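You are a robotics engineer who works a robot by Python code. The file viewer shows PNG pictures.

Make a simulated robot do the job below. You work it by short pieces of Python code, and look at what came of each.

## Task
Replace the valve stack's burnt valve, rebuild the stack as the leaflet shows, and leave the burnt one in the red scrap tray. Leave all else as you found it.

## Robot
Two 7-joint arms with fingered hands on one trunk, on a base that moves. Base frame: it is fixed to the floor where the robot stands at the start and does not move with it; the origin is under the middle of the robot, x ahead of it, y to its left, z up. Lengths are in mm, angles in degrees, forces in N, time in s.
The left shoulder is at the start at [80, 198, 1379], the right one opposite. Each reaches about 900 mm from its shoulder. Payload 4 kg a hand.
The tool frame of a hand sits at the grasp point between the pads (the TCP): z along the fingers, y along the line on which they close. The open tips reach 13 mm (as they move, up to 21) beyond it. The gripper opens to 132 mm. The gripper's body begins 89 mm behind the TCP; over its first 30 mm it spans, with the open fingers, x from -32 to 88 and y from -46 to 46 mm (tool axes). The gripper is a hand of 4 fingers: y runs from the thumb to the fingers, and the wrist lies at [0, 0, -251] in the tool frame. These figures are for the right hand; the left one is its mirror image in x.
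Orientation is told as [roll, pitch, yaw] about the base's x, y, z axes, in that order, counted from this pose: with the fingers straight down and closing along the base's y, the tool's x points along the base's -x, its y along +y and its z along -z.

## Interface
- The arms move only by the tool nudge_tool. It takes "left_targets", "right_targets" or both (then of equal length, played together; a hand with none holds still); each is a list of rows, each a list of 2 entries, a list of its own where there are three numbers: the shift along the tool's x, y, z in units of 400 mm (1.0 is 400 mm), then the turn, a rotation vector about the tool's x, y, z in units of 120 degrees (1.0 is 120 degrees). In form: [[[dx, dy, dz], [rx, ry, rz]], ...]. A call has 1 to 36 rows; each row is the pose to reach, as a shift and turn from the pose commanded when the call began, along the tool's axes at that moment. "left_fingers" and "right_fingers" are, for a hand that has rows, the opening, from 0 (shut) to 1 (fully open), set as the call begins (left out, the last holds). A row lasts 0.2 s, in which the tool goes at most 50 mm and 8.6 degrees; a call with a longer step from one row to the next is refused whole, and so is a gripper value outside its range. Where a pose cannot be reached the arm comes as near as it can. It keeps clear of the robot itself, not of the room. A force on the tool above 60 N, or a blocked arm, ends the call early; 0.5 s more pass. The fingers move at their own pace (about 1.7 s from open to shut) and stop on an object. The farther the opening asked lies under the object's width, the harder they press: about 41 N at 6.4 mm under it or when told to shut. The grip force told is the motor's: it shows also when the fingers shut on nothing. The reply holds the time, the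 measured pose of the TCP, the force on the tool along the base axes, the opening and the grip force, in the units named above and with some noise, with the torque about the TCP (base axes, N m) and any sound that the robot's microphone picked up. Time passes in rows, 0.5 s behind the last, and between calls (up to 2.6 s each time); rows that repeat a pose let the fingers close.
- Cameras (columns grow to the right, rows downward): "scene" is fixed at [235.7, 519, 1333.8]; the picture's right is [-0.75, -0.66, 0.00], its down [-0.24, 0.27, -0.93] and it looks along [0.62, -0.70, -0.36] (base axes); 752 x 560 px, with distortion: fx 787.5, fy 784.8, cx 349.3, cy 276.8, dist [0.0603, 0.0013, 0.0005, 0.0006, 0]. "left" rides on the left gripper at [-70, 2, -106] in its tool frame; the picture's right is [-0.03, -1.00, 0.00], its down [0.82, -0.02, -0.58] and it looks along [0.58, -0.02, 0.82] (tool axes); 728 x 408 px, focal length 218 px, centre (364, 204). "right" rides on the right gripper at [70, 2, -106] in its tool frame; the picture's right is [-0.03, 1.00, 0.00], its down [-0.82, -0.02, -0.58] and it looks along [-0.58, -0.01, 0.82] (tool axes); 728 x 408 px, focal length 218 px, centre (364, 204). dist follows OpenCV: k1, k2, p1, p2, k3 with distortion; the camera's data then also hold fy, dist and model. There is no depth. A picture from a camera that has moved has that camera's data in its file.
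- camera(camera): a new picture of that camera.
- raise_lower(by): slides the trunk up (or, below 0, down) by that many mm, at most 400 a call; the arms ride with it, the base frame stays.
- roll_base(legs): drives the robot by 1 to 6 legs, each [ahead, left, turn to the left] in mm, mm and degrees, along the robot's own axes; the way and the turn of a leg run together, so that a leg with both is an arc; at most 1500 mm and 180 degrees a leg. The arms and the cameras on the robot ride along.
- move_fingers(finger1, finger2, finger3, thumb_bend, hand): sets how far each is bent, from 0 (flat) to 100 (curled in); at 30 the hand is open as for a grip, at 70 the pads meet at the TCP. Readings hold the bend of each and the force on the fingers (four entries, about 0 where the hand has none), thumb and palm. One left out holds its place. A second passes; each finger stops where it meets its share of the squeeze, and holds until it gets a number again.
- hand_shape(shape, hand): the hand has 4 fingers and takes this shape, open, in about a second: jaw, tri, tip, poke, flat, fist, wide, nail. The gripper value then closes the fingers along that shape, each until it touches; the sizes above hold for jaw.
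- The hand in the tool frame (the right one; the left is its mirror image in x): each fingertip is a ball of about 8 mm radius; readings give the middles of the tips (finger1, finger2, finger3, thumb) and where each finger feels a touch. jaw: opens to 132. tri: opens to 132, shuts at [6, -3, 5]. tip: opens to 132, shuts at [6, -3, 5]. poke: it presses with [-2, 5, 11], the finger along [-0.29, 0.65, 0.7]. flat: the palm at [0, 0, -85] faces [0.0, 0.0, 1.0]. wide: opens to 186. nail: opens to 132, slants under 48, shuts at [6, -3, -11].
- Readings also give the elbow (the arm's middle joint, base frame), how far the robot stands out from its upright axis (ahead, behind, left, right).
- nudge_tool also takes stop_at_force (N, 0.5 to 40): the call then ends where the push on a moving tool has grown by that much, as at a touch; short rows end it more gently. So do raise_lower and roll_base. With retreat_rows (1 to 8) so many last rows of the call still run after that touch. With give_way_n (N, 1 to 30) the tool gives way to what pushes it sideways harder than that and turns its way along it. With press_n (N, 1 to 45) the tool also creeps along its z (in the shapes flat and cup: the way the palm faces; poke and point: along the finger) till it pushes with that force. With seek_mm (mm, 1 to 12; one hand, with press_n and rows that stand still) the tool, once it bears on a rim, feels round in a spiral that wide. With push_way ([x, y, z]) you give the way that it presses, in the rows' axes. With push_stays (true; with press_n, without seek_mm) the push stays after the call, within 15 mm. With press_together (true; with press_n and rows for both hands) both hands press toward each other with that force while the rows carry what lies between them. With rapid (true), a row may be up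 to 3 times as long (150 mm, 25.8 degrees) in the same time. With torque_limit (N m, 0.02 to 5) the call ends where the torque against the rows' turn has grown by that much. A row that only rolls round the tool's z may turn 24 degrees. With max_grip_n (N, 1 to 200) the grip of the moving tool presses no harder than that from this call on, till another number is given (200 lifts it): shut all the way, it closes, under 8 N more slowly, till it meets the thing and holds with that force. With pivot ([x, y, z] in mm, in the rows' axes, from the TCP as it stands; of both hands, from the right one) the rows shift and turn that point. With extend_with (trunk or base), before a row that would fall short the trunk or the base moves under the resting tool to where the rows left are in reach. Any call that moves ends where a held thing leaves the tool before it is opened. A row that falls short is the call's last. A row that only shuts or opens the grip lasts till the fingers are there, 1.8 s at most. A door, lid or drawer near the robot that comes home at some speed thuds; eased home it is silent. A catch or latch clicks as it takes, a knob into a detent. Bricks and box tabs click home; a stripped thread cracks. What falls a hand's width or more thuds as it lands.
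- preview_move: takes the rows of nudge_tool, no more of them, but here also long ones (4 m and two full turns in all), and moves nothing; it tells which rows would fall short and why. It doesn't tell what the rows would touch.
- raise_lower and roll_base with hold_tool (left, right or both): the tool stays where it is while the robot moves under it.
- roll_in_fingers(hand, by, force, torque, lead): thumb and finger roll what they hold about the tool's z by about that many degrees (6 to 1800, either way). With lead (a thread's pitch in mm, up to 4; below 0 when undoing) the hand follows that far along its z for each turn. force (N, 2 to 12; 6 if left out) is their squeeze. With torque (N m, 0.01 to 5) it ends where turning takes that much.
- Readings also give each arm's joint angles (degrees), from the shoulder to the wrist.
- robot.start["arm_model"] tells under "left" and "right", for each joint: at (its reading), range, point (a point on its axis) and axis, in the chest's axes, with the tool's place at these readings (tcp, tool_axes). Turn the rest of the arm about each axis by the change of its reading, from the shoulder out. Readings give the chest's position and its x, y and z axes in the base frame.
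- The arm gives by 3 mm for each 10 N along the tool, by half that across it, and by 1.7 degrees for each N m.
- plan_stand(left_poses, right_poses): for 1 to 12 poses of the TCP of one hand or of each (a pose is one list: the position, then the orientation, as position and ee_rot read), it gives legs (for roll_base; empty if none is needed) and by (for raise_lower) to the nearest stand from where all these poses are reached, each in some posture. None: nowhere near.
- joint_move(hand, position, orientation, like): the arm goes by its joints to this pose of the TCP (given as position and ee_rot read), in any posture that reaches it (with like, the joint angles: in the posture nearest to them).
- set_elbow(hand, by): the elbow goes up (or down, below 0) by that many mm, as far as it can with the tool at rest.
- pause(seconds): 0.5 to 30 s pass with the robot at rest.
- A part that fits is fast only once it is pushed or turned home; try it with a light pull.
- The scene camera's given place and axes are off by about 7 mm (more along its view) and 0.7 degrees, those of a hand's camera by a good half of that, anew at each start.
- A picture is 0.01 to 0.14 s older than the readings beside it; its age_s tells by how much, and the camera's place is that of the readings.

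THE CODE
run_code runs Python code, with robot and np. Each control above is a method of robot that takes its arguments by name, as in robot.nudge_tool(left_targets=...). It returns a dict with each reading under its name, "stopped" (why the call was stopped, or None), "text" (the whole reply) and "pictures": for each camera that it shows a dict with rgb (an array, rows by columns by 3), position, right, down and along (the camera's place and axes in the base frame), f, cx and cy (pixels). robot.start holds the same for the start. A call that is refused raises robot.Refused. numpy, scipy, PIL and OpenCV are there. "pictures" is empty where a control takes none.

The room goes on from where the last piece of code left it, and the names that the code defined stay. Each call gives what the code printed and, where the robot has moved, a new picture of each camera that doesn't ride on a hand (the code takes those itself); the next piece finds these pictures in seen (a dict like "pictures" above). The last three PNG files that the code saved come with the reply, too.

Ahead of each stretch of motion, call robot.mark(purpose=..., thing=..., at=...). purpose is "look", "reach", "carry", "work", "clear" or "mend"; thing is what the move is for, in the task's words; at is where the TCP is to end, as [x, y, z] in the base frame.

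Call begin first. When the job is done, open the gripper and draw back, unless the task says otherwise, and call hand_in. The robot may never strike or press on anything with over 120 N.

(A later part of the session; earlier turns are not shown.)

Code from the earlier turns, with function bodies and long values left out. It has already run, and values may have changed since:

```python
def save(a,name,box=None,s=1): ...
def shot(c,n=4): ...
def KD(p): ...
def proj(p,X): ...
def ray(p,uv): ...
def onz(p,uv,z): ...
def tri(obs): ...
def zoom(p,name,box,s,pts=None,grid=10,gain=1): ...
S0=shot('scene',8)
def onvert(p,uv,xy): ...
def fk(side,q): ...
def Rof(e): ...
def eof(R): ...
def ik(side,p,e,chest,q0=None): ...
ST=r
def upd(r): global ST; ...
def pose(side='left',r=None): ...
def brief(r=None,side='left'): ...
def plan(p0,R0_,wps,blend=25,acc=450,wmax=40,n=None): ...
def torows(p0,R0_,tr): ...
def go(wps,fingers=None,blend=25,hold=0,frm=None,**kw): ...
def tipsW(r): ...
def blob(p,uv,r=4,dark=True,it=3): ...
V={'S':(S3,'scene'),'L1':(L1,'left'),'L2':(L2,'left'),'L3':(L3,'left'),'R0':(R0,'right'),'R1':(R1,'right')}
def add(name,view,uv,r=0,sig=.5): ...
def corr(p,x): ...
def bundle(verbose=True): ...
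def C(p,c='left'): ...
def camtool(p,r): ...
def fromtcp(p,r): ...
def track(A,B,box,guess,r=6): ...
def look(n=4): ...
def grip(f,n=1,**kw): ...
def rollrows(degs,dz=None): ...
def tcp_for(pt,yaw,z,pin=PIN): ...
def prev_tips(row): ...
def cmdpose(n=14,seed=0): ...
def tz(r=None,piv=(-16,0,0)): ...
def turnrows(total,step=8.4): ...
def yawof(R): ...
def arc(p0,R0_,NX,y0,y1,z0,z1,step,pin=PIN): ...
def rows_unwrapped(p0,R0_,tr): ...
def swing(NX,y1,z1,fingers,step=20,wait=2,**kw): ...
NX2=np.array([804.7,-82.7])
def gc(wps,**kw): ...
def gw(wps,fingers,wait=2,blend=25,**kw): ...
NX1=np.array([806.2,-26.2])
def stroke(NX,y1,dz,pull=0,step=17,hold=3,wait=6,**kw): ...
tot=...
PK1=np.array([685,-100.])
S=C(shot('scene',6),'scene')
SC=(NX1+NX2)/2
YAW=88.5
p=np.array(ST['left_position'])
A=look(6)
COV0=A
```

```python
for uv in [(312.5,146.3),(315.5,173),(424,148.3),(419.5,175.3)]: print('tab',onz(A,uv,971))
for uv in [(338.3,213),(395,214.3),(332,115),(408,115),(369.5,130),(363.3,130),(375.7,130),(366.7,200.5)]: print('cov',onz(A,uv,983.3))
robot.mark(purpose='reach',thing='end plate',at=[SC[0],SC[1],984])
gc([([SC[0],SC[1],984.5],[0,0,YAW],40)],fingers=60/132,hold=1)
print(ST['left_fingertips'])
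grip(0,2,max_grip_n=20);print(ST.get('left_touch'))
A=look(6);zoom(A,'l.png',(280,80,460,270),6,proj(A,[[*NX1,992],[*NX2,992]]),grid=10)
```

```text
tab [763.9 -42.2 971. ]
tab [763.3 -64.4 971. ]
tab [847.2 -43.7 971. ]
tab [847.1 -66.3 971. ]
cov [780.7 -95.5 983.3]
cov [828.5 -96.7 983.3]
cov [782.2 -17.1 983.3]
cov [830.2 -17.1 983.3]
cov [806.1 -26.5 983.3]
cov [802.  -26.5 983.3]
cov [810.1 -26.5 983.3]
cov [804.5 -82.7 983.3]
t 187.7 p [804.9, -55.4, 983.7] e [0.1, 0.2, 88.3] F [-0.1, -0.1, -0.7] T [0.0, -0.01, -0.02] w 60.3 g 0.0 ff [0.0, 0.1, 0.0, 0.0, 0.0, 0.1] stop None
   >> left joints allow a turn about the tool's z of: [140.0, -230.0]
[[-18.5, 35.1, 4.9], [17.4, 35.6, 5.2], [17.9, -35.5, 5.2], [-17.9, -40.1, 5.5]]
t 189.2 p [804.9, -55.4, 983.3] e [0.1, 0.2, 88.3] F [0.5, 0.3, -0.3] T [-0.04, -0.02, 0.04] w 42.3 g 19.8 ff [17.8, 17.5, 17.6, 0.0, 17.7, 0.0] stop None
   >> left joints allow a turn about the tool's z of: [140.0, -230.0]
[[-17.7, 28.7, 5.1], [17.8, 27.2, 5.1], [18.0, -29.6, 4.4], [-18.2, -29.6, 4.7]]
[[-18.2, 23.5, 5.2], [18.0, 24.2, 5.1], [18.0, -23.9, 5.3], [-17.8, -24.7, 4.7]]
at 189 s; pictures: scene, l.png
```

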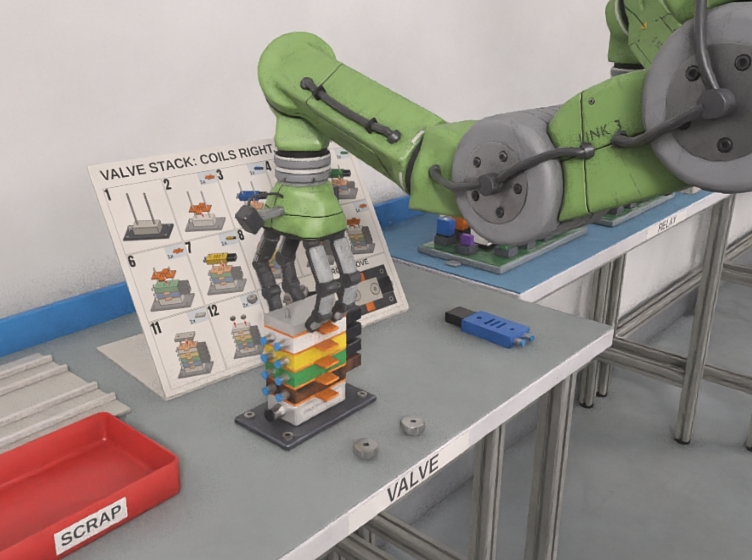

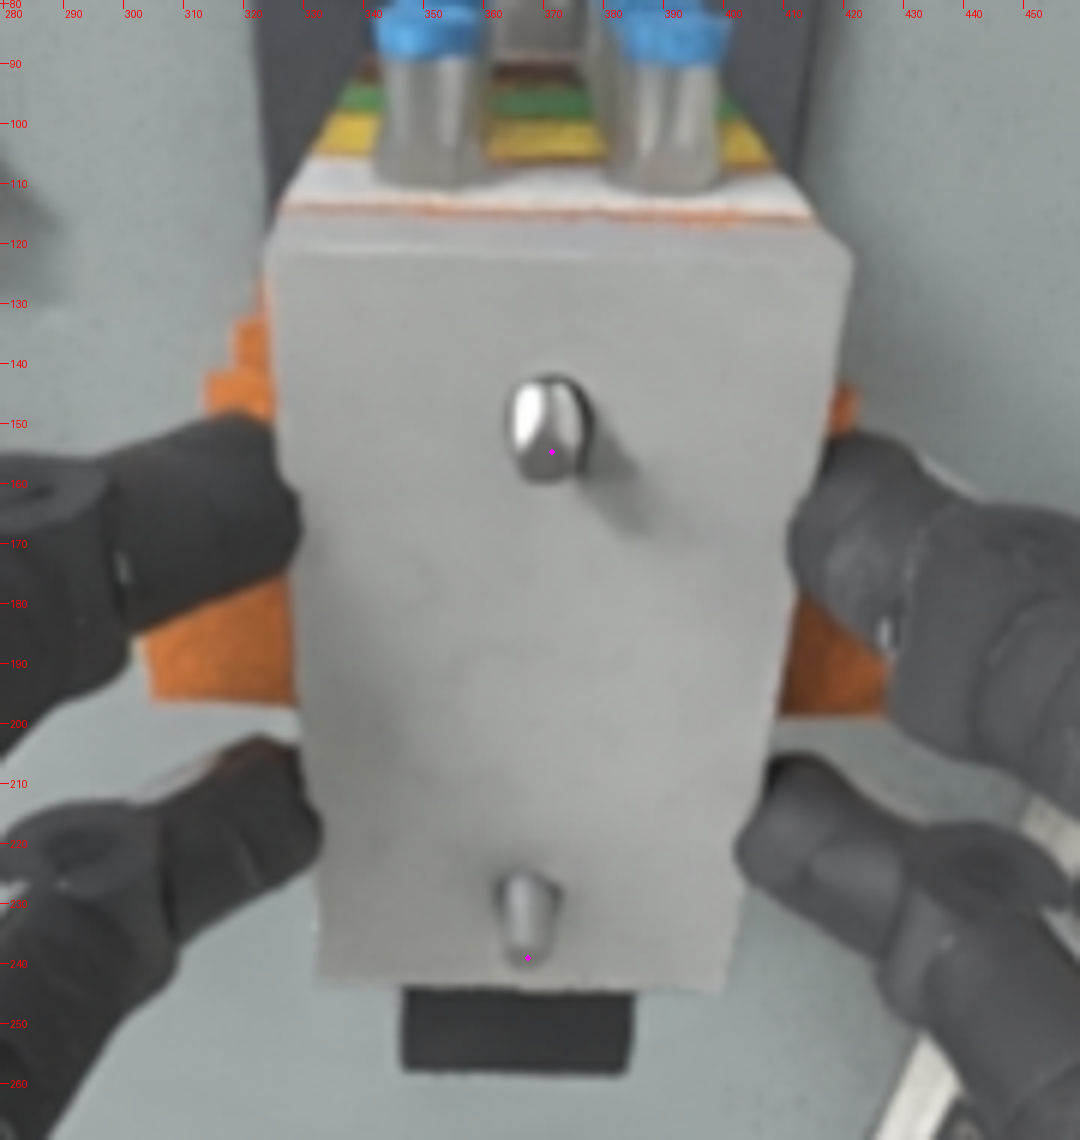

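```python
COV1=A
Sc=C(S0,'scene');ZT=852
for k,uv,z in [('edge1',(278,559),ZT),('edge2',(573,358),ZT),('scrapFR',(178,492),ZT),('scrapF',(58,559),ZT),('scrapFRtop',(177,458),ZT+33),('scrapBRtop',(104,411),ZT+33),('inner',(104,438),ZT+3),('matFR',(131,410),ZT),('plate',(234,421),ZT+3)]:
    print(k,onz(Sc,uv,z))
print(onvert(Sc,(177,458),onz(Sc,(178,492),ZT)[:2]))
save(COV0,'l.png',None,2)
print(onz(C(V['R0'][0],'right'),(657,260),ZT))
```

```text
edge1 [648.9 142.9 852. ]
edge2 [ 633.9 -390.7  852. ]
scrapFR [792.6 142.2 852. ]
scrapF [794.8 268.8 852. ]
scrapFRtop [799.7 135.3 885. ]
scrapBRtop [932.5 132.5 885. ]
inner [928.8 138.4 855. ]
matFR [961.8  82.  852. ]
plate [848.1  21.4 855. ]
[791.7 140.8 891.4]
[653.4 422.9 852. ]
at 189 s; pictures: l.png
```

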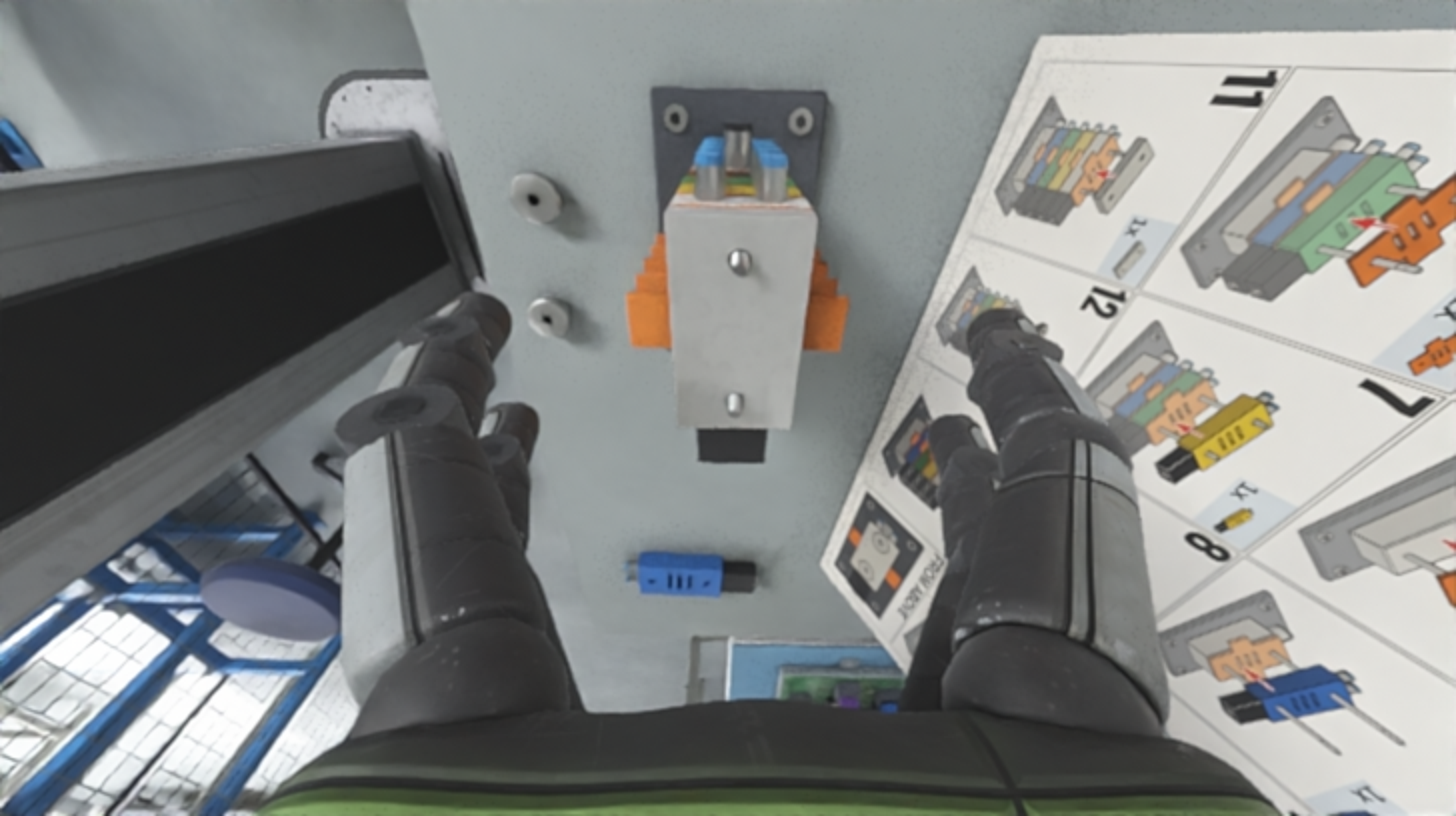

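```python
PF=np.array([876,80.])
robot.mark(purpose='carry',thing='end plate',at=[PF[0],PF[1],865])
p0,R0_,_=cmdpose(8);print(p0,eof(R0_))
go([(p0+[0,0,30],None,40)],frm=(p0,R0_),stop_at_force=10)
A=look(6);zoom(A,'l.png',(280,80,460,270),6,proj(A,[[*NX1,992],[*NX2,992]]),grid=10);COV2=A
S=C(shot('scene',6),'scene');zoom(S,'b.png',(240,250,380,380),7)
```

```text
[805.3 -54.6 984.1] [ 0.1 -0.1 88.4]
t 190.8 p [805.4, -54.5, 1014.7] e [0.1, 0.2, 88.4] F [-0.2, -0.1, -0.9] T [-0.02, 0.01, 0.04] w 42.3 g 19.9 ff [17.8, 17.8, 17.7, 0.0, 17.7, 0.1] stop None
   >> left joints allow a turn about the tool's z of: [140.0, -230.0]
at 191 s; pictures: scene, l.png, b.png
```

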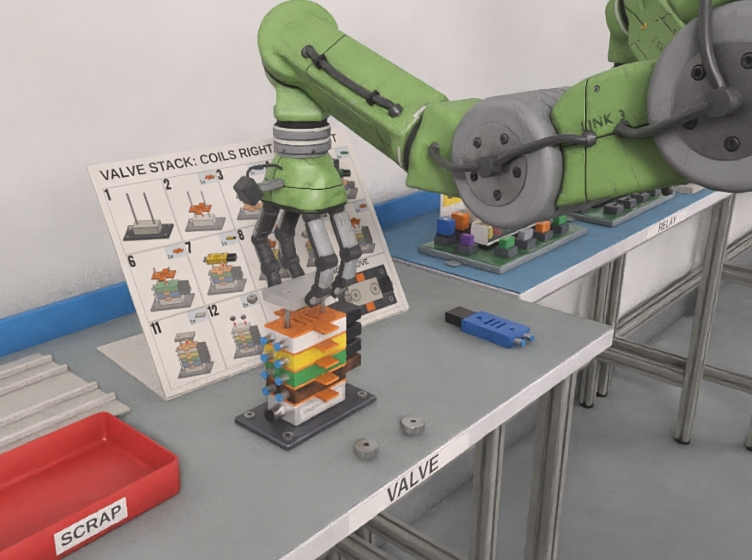

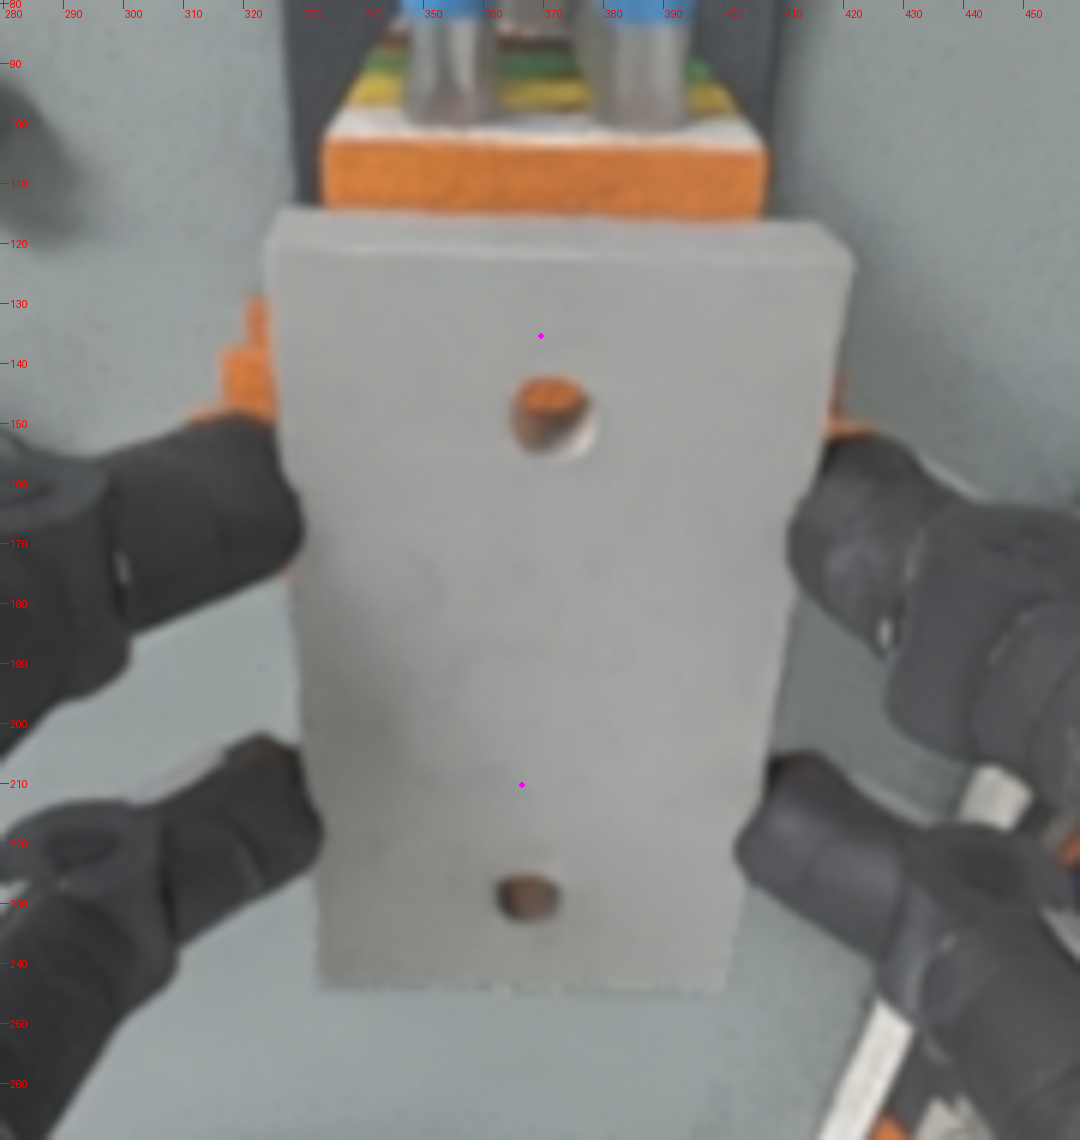

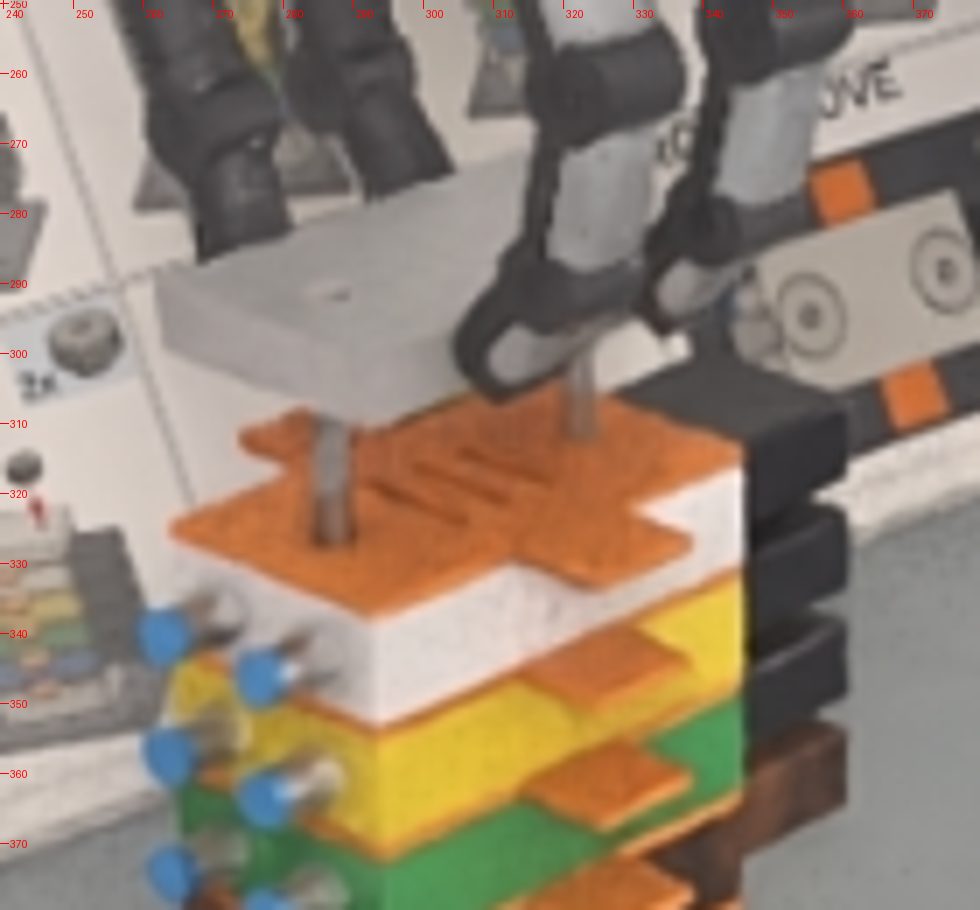

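```python
def setdown(P,zt,yaw,via,fast=9,force=2.5):
    gc(via+[([P[0],P[1],zt+fast],[0,0,yaw],160)],blend=30)
    gc([([P[0],P[1],zt-7],[0,0,yaw],14)],stop_at_force=force)
setdown(PF,864,YAW,[([PF[0],PF[1],1020],[0,0,YAW],200)])
A=look(6);zoom(A,'l.png',(280,80,460,270),6,grid=10);COV3=A;REST={'cover':dict(st=ST,pic=A,cmd=cmdpose(8))};print(REST['cover']['cmd'][0])
```

```text
t 193.1 p [877.6, 80.7, 872.9] e [0.2, 0.2, 88.4] F [0.4, 0.3, -0.4] T [0.0, -0.04, -0.01] w 42.3 g 19.9 ff [17.6, 17.8, 17.7, 0.0, 17.8, 0.0] stop None
   >> left joints allow a turn about the tool's z of: [130.0, -210.0]
t 194.7 p [876.6, 79.9, 864.6] e [0.1, 0.3, 88.4] F [0.7, 0.4, -0.9] T [0.02, 0.0, 0.0] w 42.4 g 19.8 ff [18.3, 17.9, 18.0, 0.0, 18.0, 0.0] stop stopped in row 5 (left hand): the force on the tool changed by as much as was asked; the commanded pose now lies on the row's line, as far along as the tool got
   >> left joints allow a turn about the tool's z of: [130.0, -210.0]
   >> stopped in row 5 (left hand): the force on the tool changed by as much as was asked; the commanded pose now lies on the row's line, as far along as the tool got
[876.4  79.8 865.6]
at 195 s; pictures: scene, l.png
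```

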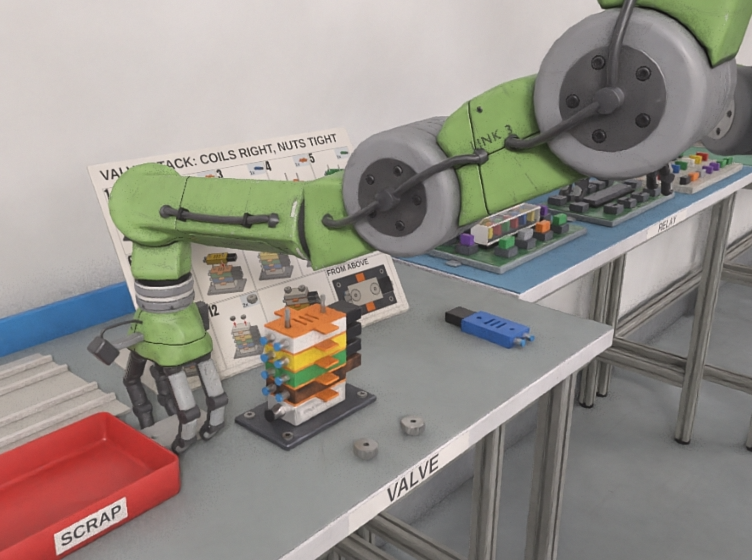

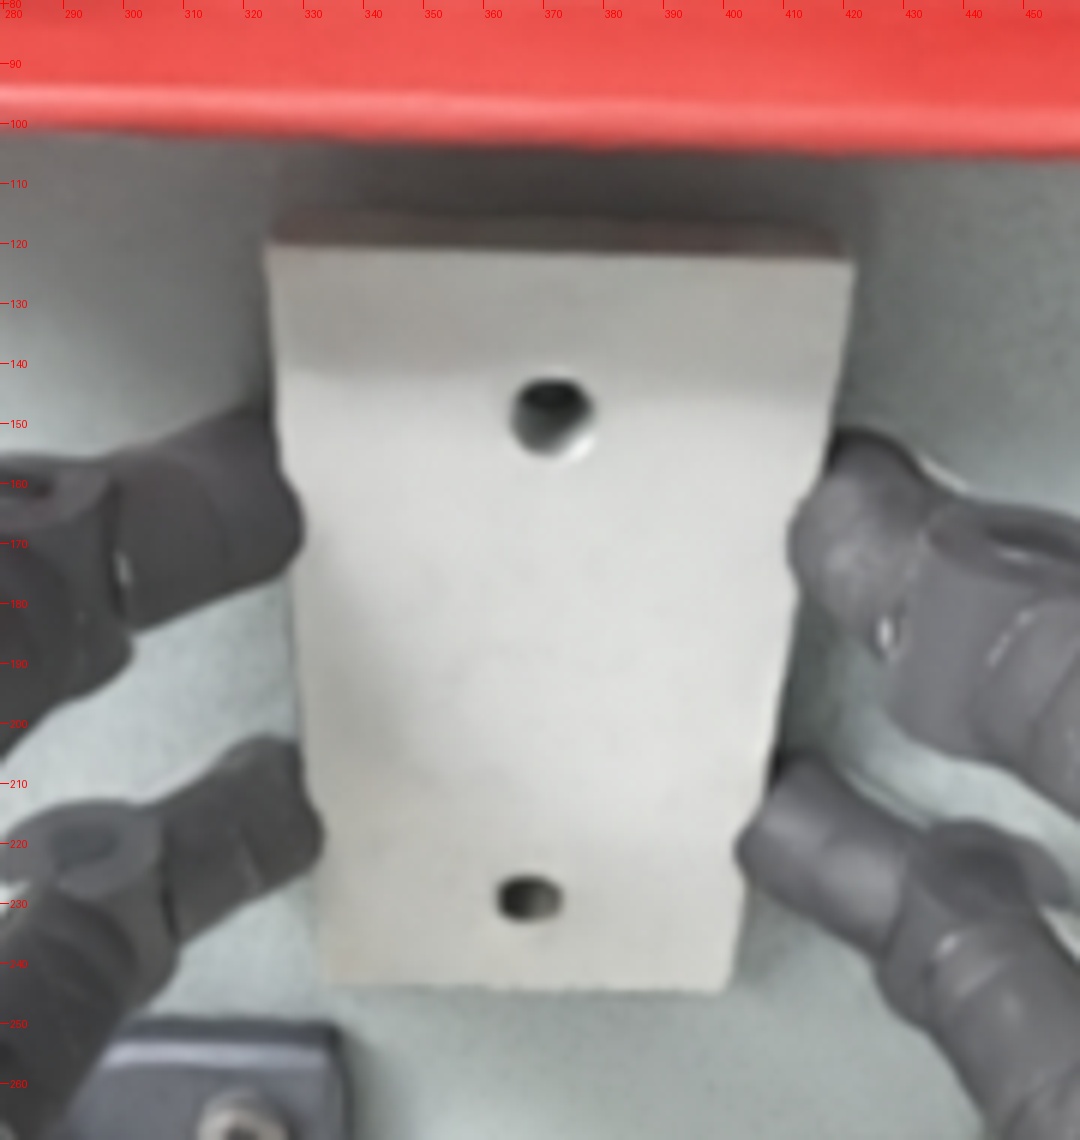

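```python
GZ={5:971.2,4:950.2,3:929.2,2:908.2,1:887.2}
GP=tcp_for(SC,YAW,0)[:2]
robot.mark(purpose='reach',thing='top gasket',at=[GP[0],GP[1],974])
p=np.array(ST['left_position'])
gw([([p[0],p[1],1015],[0,0,YAW],200),([GP[0],GP[1],1015],None,200),([GP[0],GP[1],974.2],None,70)],96/132,wait=3,blend=[40,15])
print(ST['left_fingertips'])
A=look(6);zoom(A,'l.png',(240,80,500,270),4.5,proj(A,np.r_[tipsW(ST),[[*NX1,992],[*NX2,992],[763.9,-42.2,971],[763.3,-64.4,971],[847.2,-43.7,971],[847.1,-66.3,971]]]),grid=10)
S=C(shot('scene',6),'scene');zoom(S,'b.png',(240,250,380,380),7,proj(S,tipsW(ST)))
```

```text
t 200.5 p [803.8, -72.6, 975.5] e [0.1, 0.2, 88.4] F [0.4, 0.3, -0.9] T [0.0, 0.0, 0.01] w 94.8 g 0.0 ff [0.1, 0.1, 0.0, 0.1, 0.0, 0.0] stop None
   >> left joints allow a turn about the tool's z of: [140.0, -230.0]
[[-17.7, 55.9, 4.6], [17.6, 56.1, 5.9], [18.2, -55.8, 5.9], [-18.9, -55.6, 6.3]]
at 200 s; pictures: scene, l.png, b.png
```

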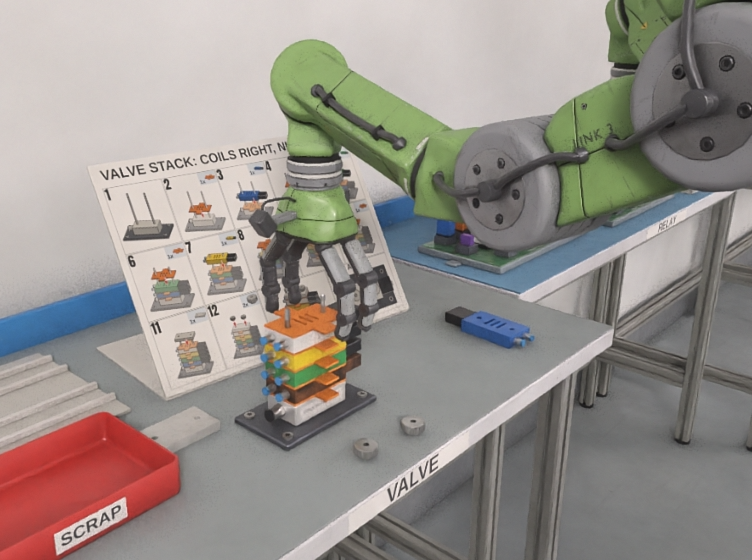

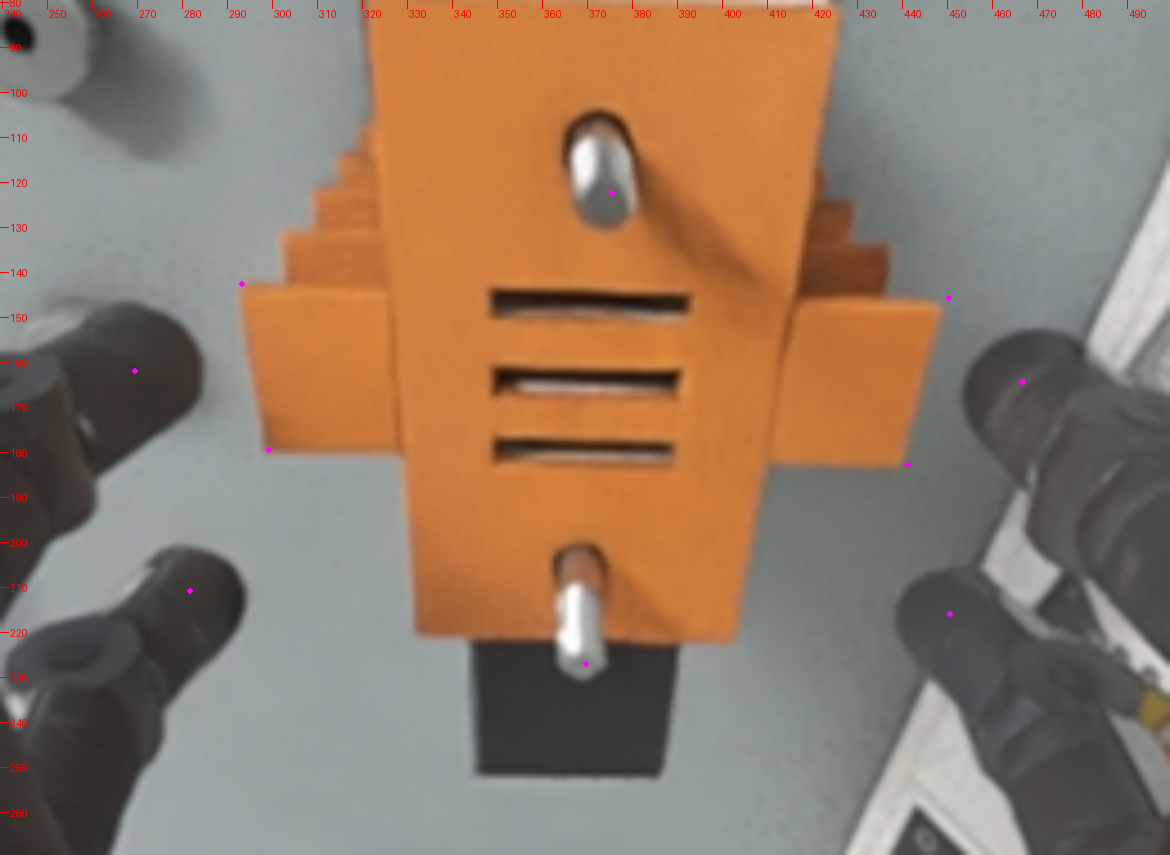

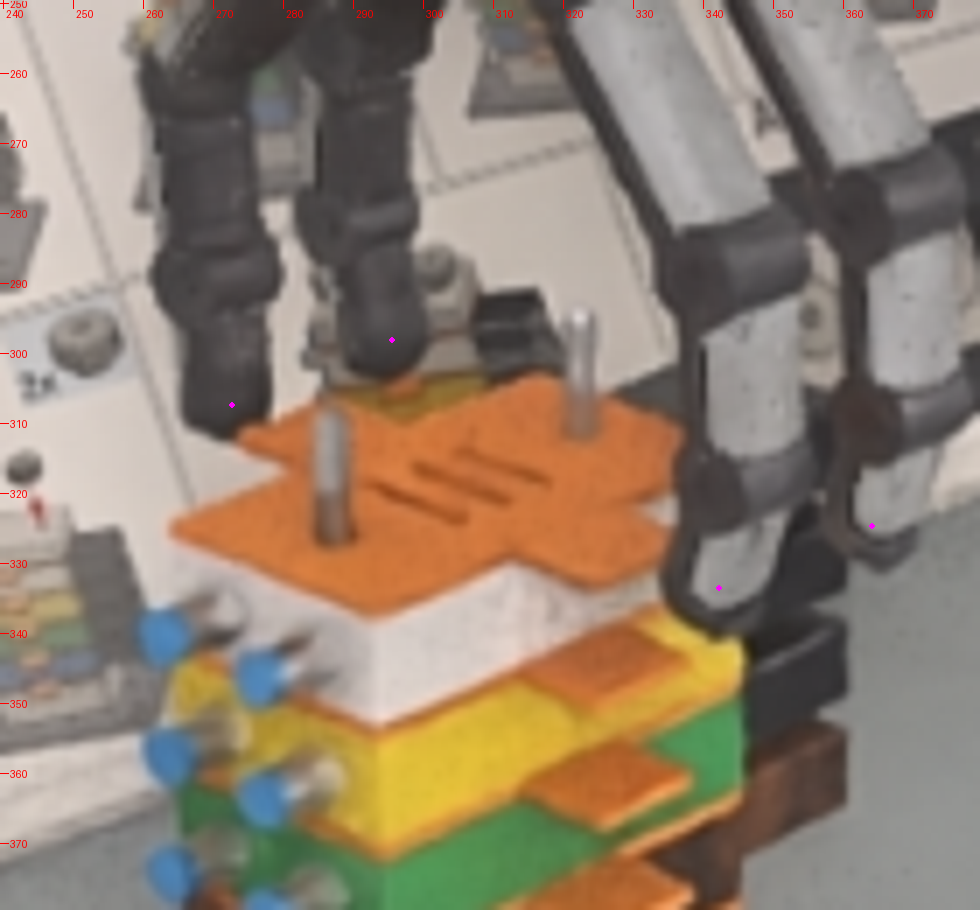

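```python
def nudge(d,n=1,fingers=None,**kw):
    p0,R0_=pose();row=[list(R0_.T@np.array(d,float)/400),[0,0,0]]
    a={} if fingers is None else {'left_fingers':fingers}
    r=upd(robot.nudge_tool(left_targets=[row]*n,**a,**kw));brief(r);print(r['left_fingertips'],r.get('left_touch'));return r
nudge([0.6,0,-1.8],5,68/132,max_grip_n=10)
A=look(6);zoom(A,'l.png',(240,70,500,270),4.5,proj(A,tipsW(ST)),grid=10);G5a=A
S=C(shot('scene',6),'scene');zoom(S,'b.png',(240,250,380,380),7,proj(S,tipsW(ST)))
```

```text
t 202.0 p [805.4, -70.7, 974.2] e [0.1, 0.2, 88.4] F [-1.2, -0.1, -0.3] T [-0.03, 0.02, 0.05] w 67.7 g 3.6 ff [9.2, 1.6, 1.8, 0.0, 7.6, 0.0] stop None
   >> left joints allow a turn about the tool's z of: [140.0, -220.0]
[[-17.1, 47.7, 4.8], [18.0, 30.2, 3.6], [17.7, -31.0, 4.0], [-18.7, -48.0, 5.1]] [[-17.9, 41.9, 4.7], [18.1, 23.9, 4.6], [17.8, -25.6, 5.7], [-18.4, -41.9, 4.0]]
at 202 s; pictures: scene, l.png, b.png
```

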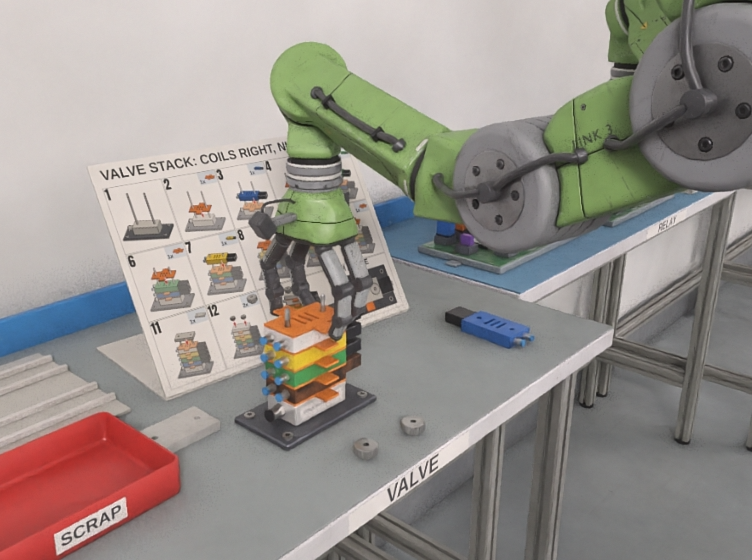

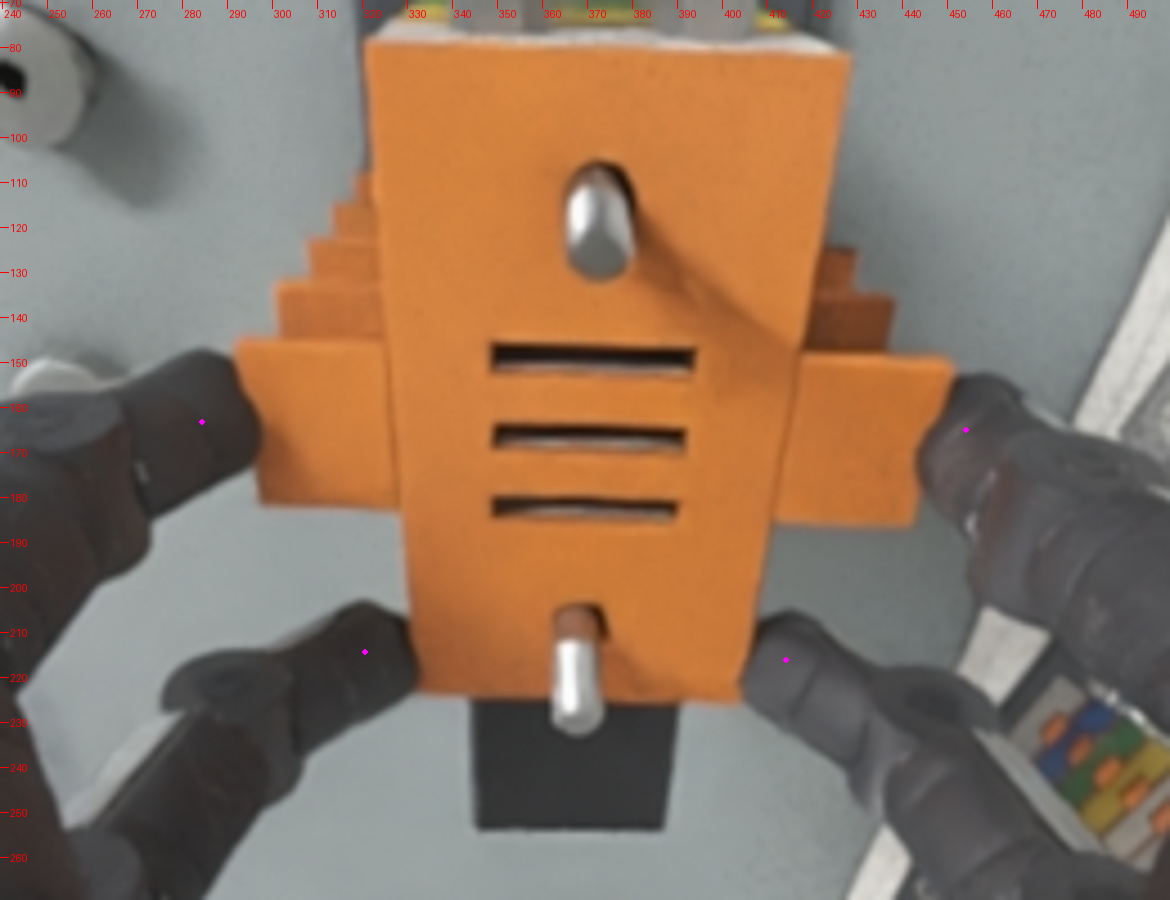

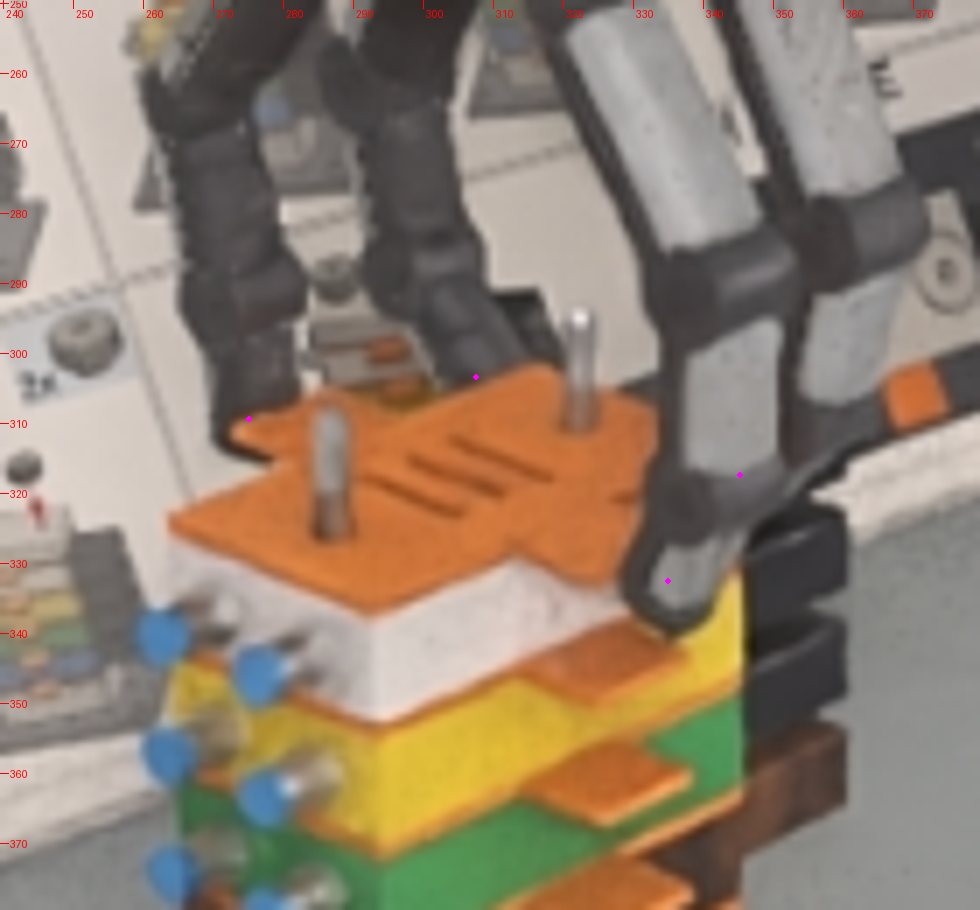

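```python
robot.mark(purpose='carry',thing='top gasket',at=[PF[0],PF[1]-18,869])
p0,R0_,_=cmdpose(8);print(p0,eof(R0_))
go([([p0[0],p0[1],1010],None,35)],frm=(p0,R0_),stop_at_force=5)
print(ST['left_fingertips'],ST.get('left_touch'))
A=look(6);zoom(A,'l.png',(240,70,500,270),4.5,proj(A,tipsW(ST)),grid=10);G5b=A
S=C(shot('scene',6),'scene');zoom(S,'b.png',(240,250,380,380),7,proj(S,tipsW(ST)))
```

```text
[806.1 -72.  972.8] [ 0.   0.  88.5]
t 203.4 p [806.2, -71.5, 988.0] e [0.1, 0.2, 88.4] F [-1.4, 0.2, 1.0] T [0.02, 0.03, 0.05] w 69.9 g 3.1 ff [6.0, 0.1, 0.1, 0.0, 3.4, 0.0] stop stopped in row 4 (left hand): the force on the tool changed by as much as was asked; the commanded pose now lies on the row's line, as far along as the tool got
   >> left joints allow a turn about the tool's z of: [140.0, -230.0]
   >> stopped in row 4 (left hand): the force on the tool changed by as much as was asked; the commanded pose now lies on the row's line, as far along as the tool got
[[-17.6, 48.1, 5.3], [17.9, 33.9, 5.1], [17.9, -34.1, 5.7], [-18.7, -48.0, 5.1]] [[-19.3, 41.3, 4.3], None, None, [-19.0, -41.6, 2.9]]
at 203 s; pictures: scene, l.png, b.png
```

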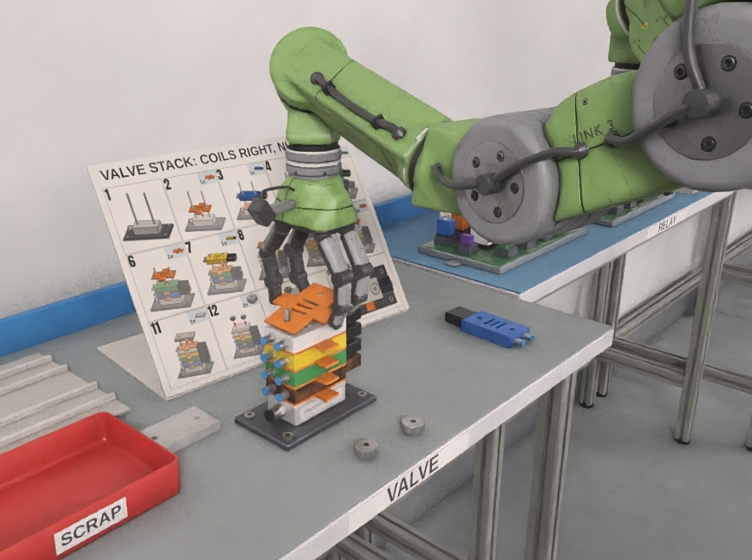

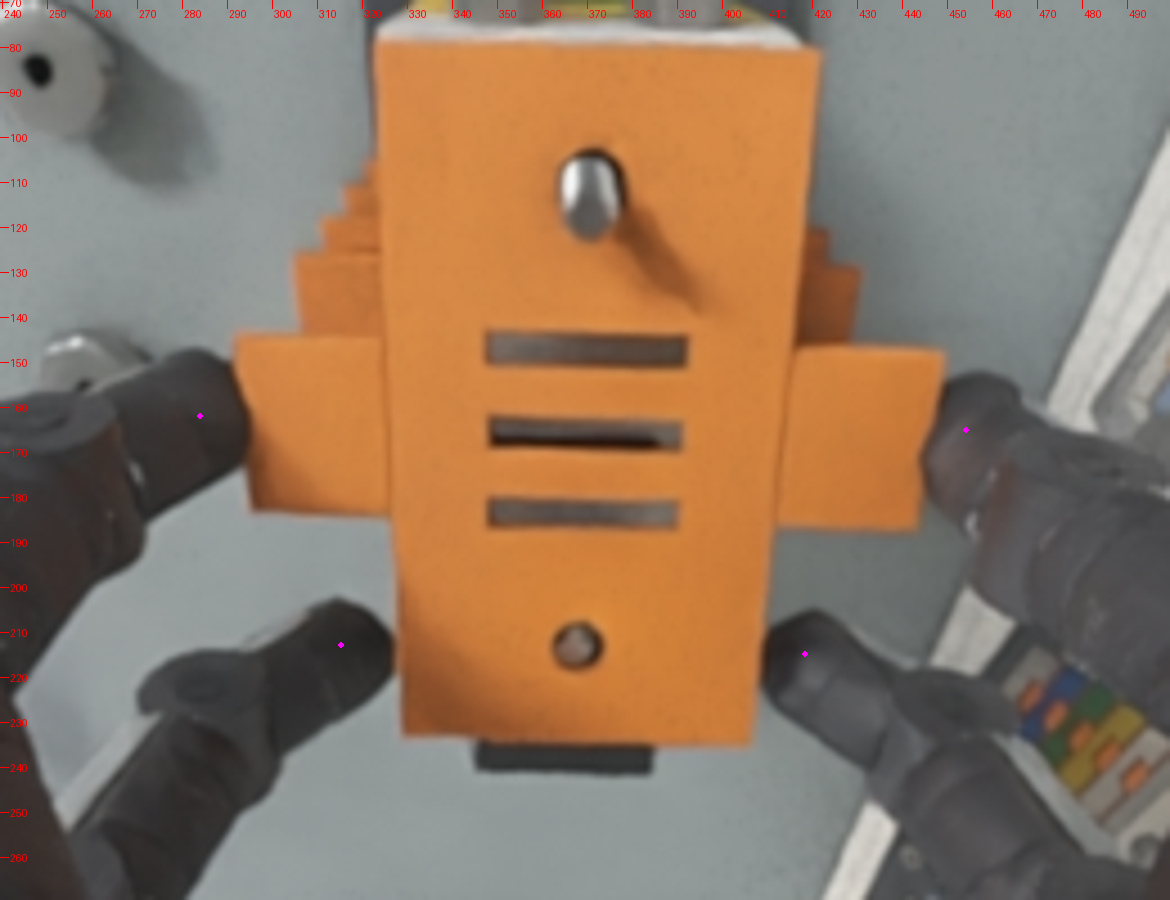

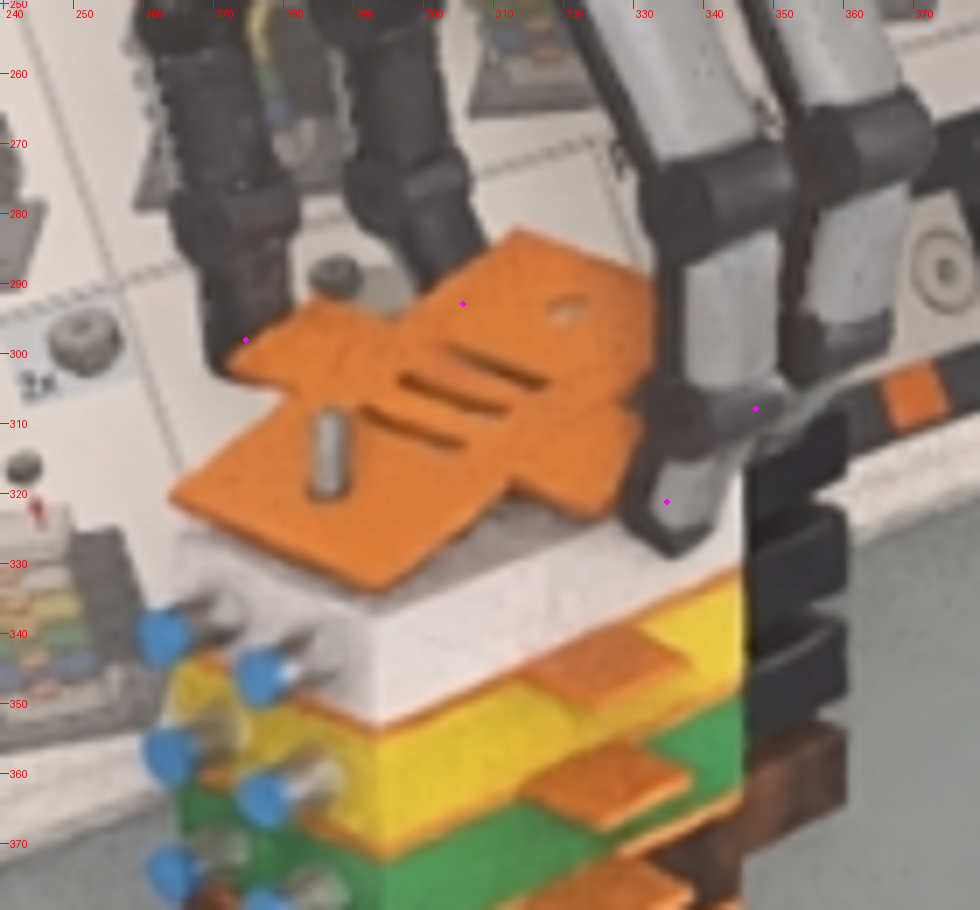

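```python
robot.mark(purpose='mend',thing='top gasket',at=[804.9,-72.2,973])
gc([([805.0,-72.2,986],[0,0,YAW],10),([804.9,-72.2,973],None,18)],blend=1,stop_at_force=5)
print(ST['left_fingertips'],ST.get('left_touch'))
A=look(6);zoom(A,'l.png',(240,70,500,270),4.5,proj(A,tipsW(ST)),grid=10)
S=C(shot('scene',6),'scene');zoom(S,'b.png',(240,250,380,380),7,proj(S,tipsW(ST)))
```

```text
t 204.7 p [807.2, -73.0, 983.3] e [0.1, 0.2, 88.3] F [0.5, -0.4, 0.1] T [-0.06, 0.05, -0.02] w 68.2 g 0.1 ff [0.2, 0.1, 0.0, 0.0, 0.9, 0.0] stop stopped in row 4 (left hand): the held thing left the tool; the commanded pose is now the measured one
   >> left joints allow a turn about the tool's z of: [140.0, -230.0]
   >> stopped in row 4 (left hand): the held thing left the tool; the commanded pose is now the measured one
[[-17.8, 44.0, 4.5], [17.3, 40.3, 5.2], [17.9, -41.7, 5.2], [-19.0, -42.4, 4.8]] [None, None, None, [-19.9, -34.7, 5.7]]
at 205 s; pictures: scene, l.png, b.png
```

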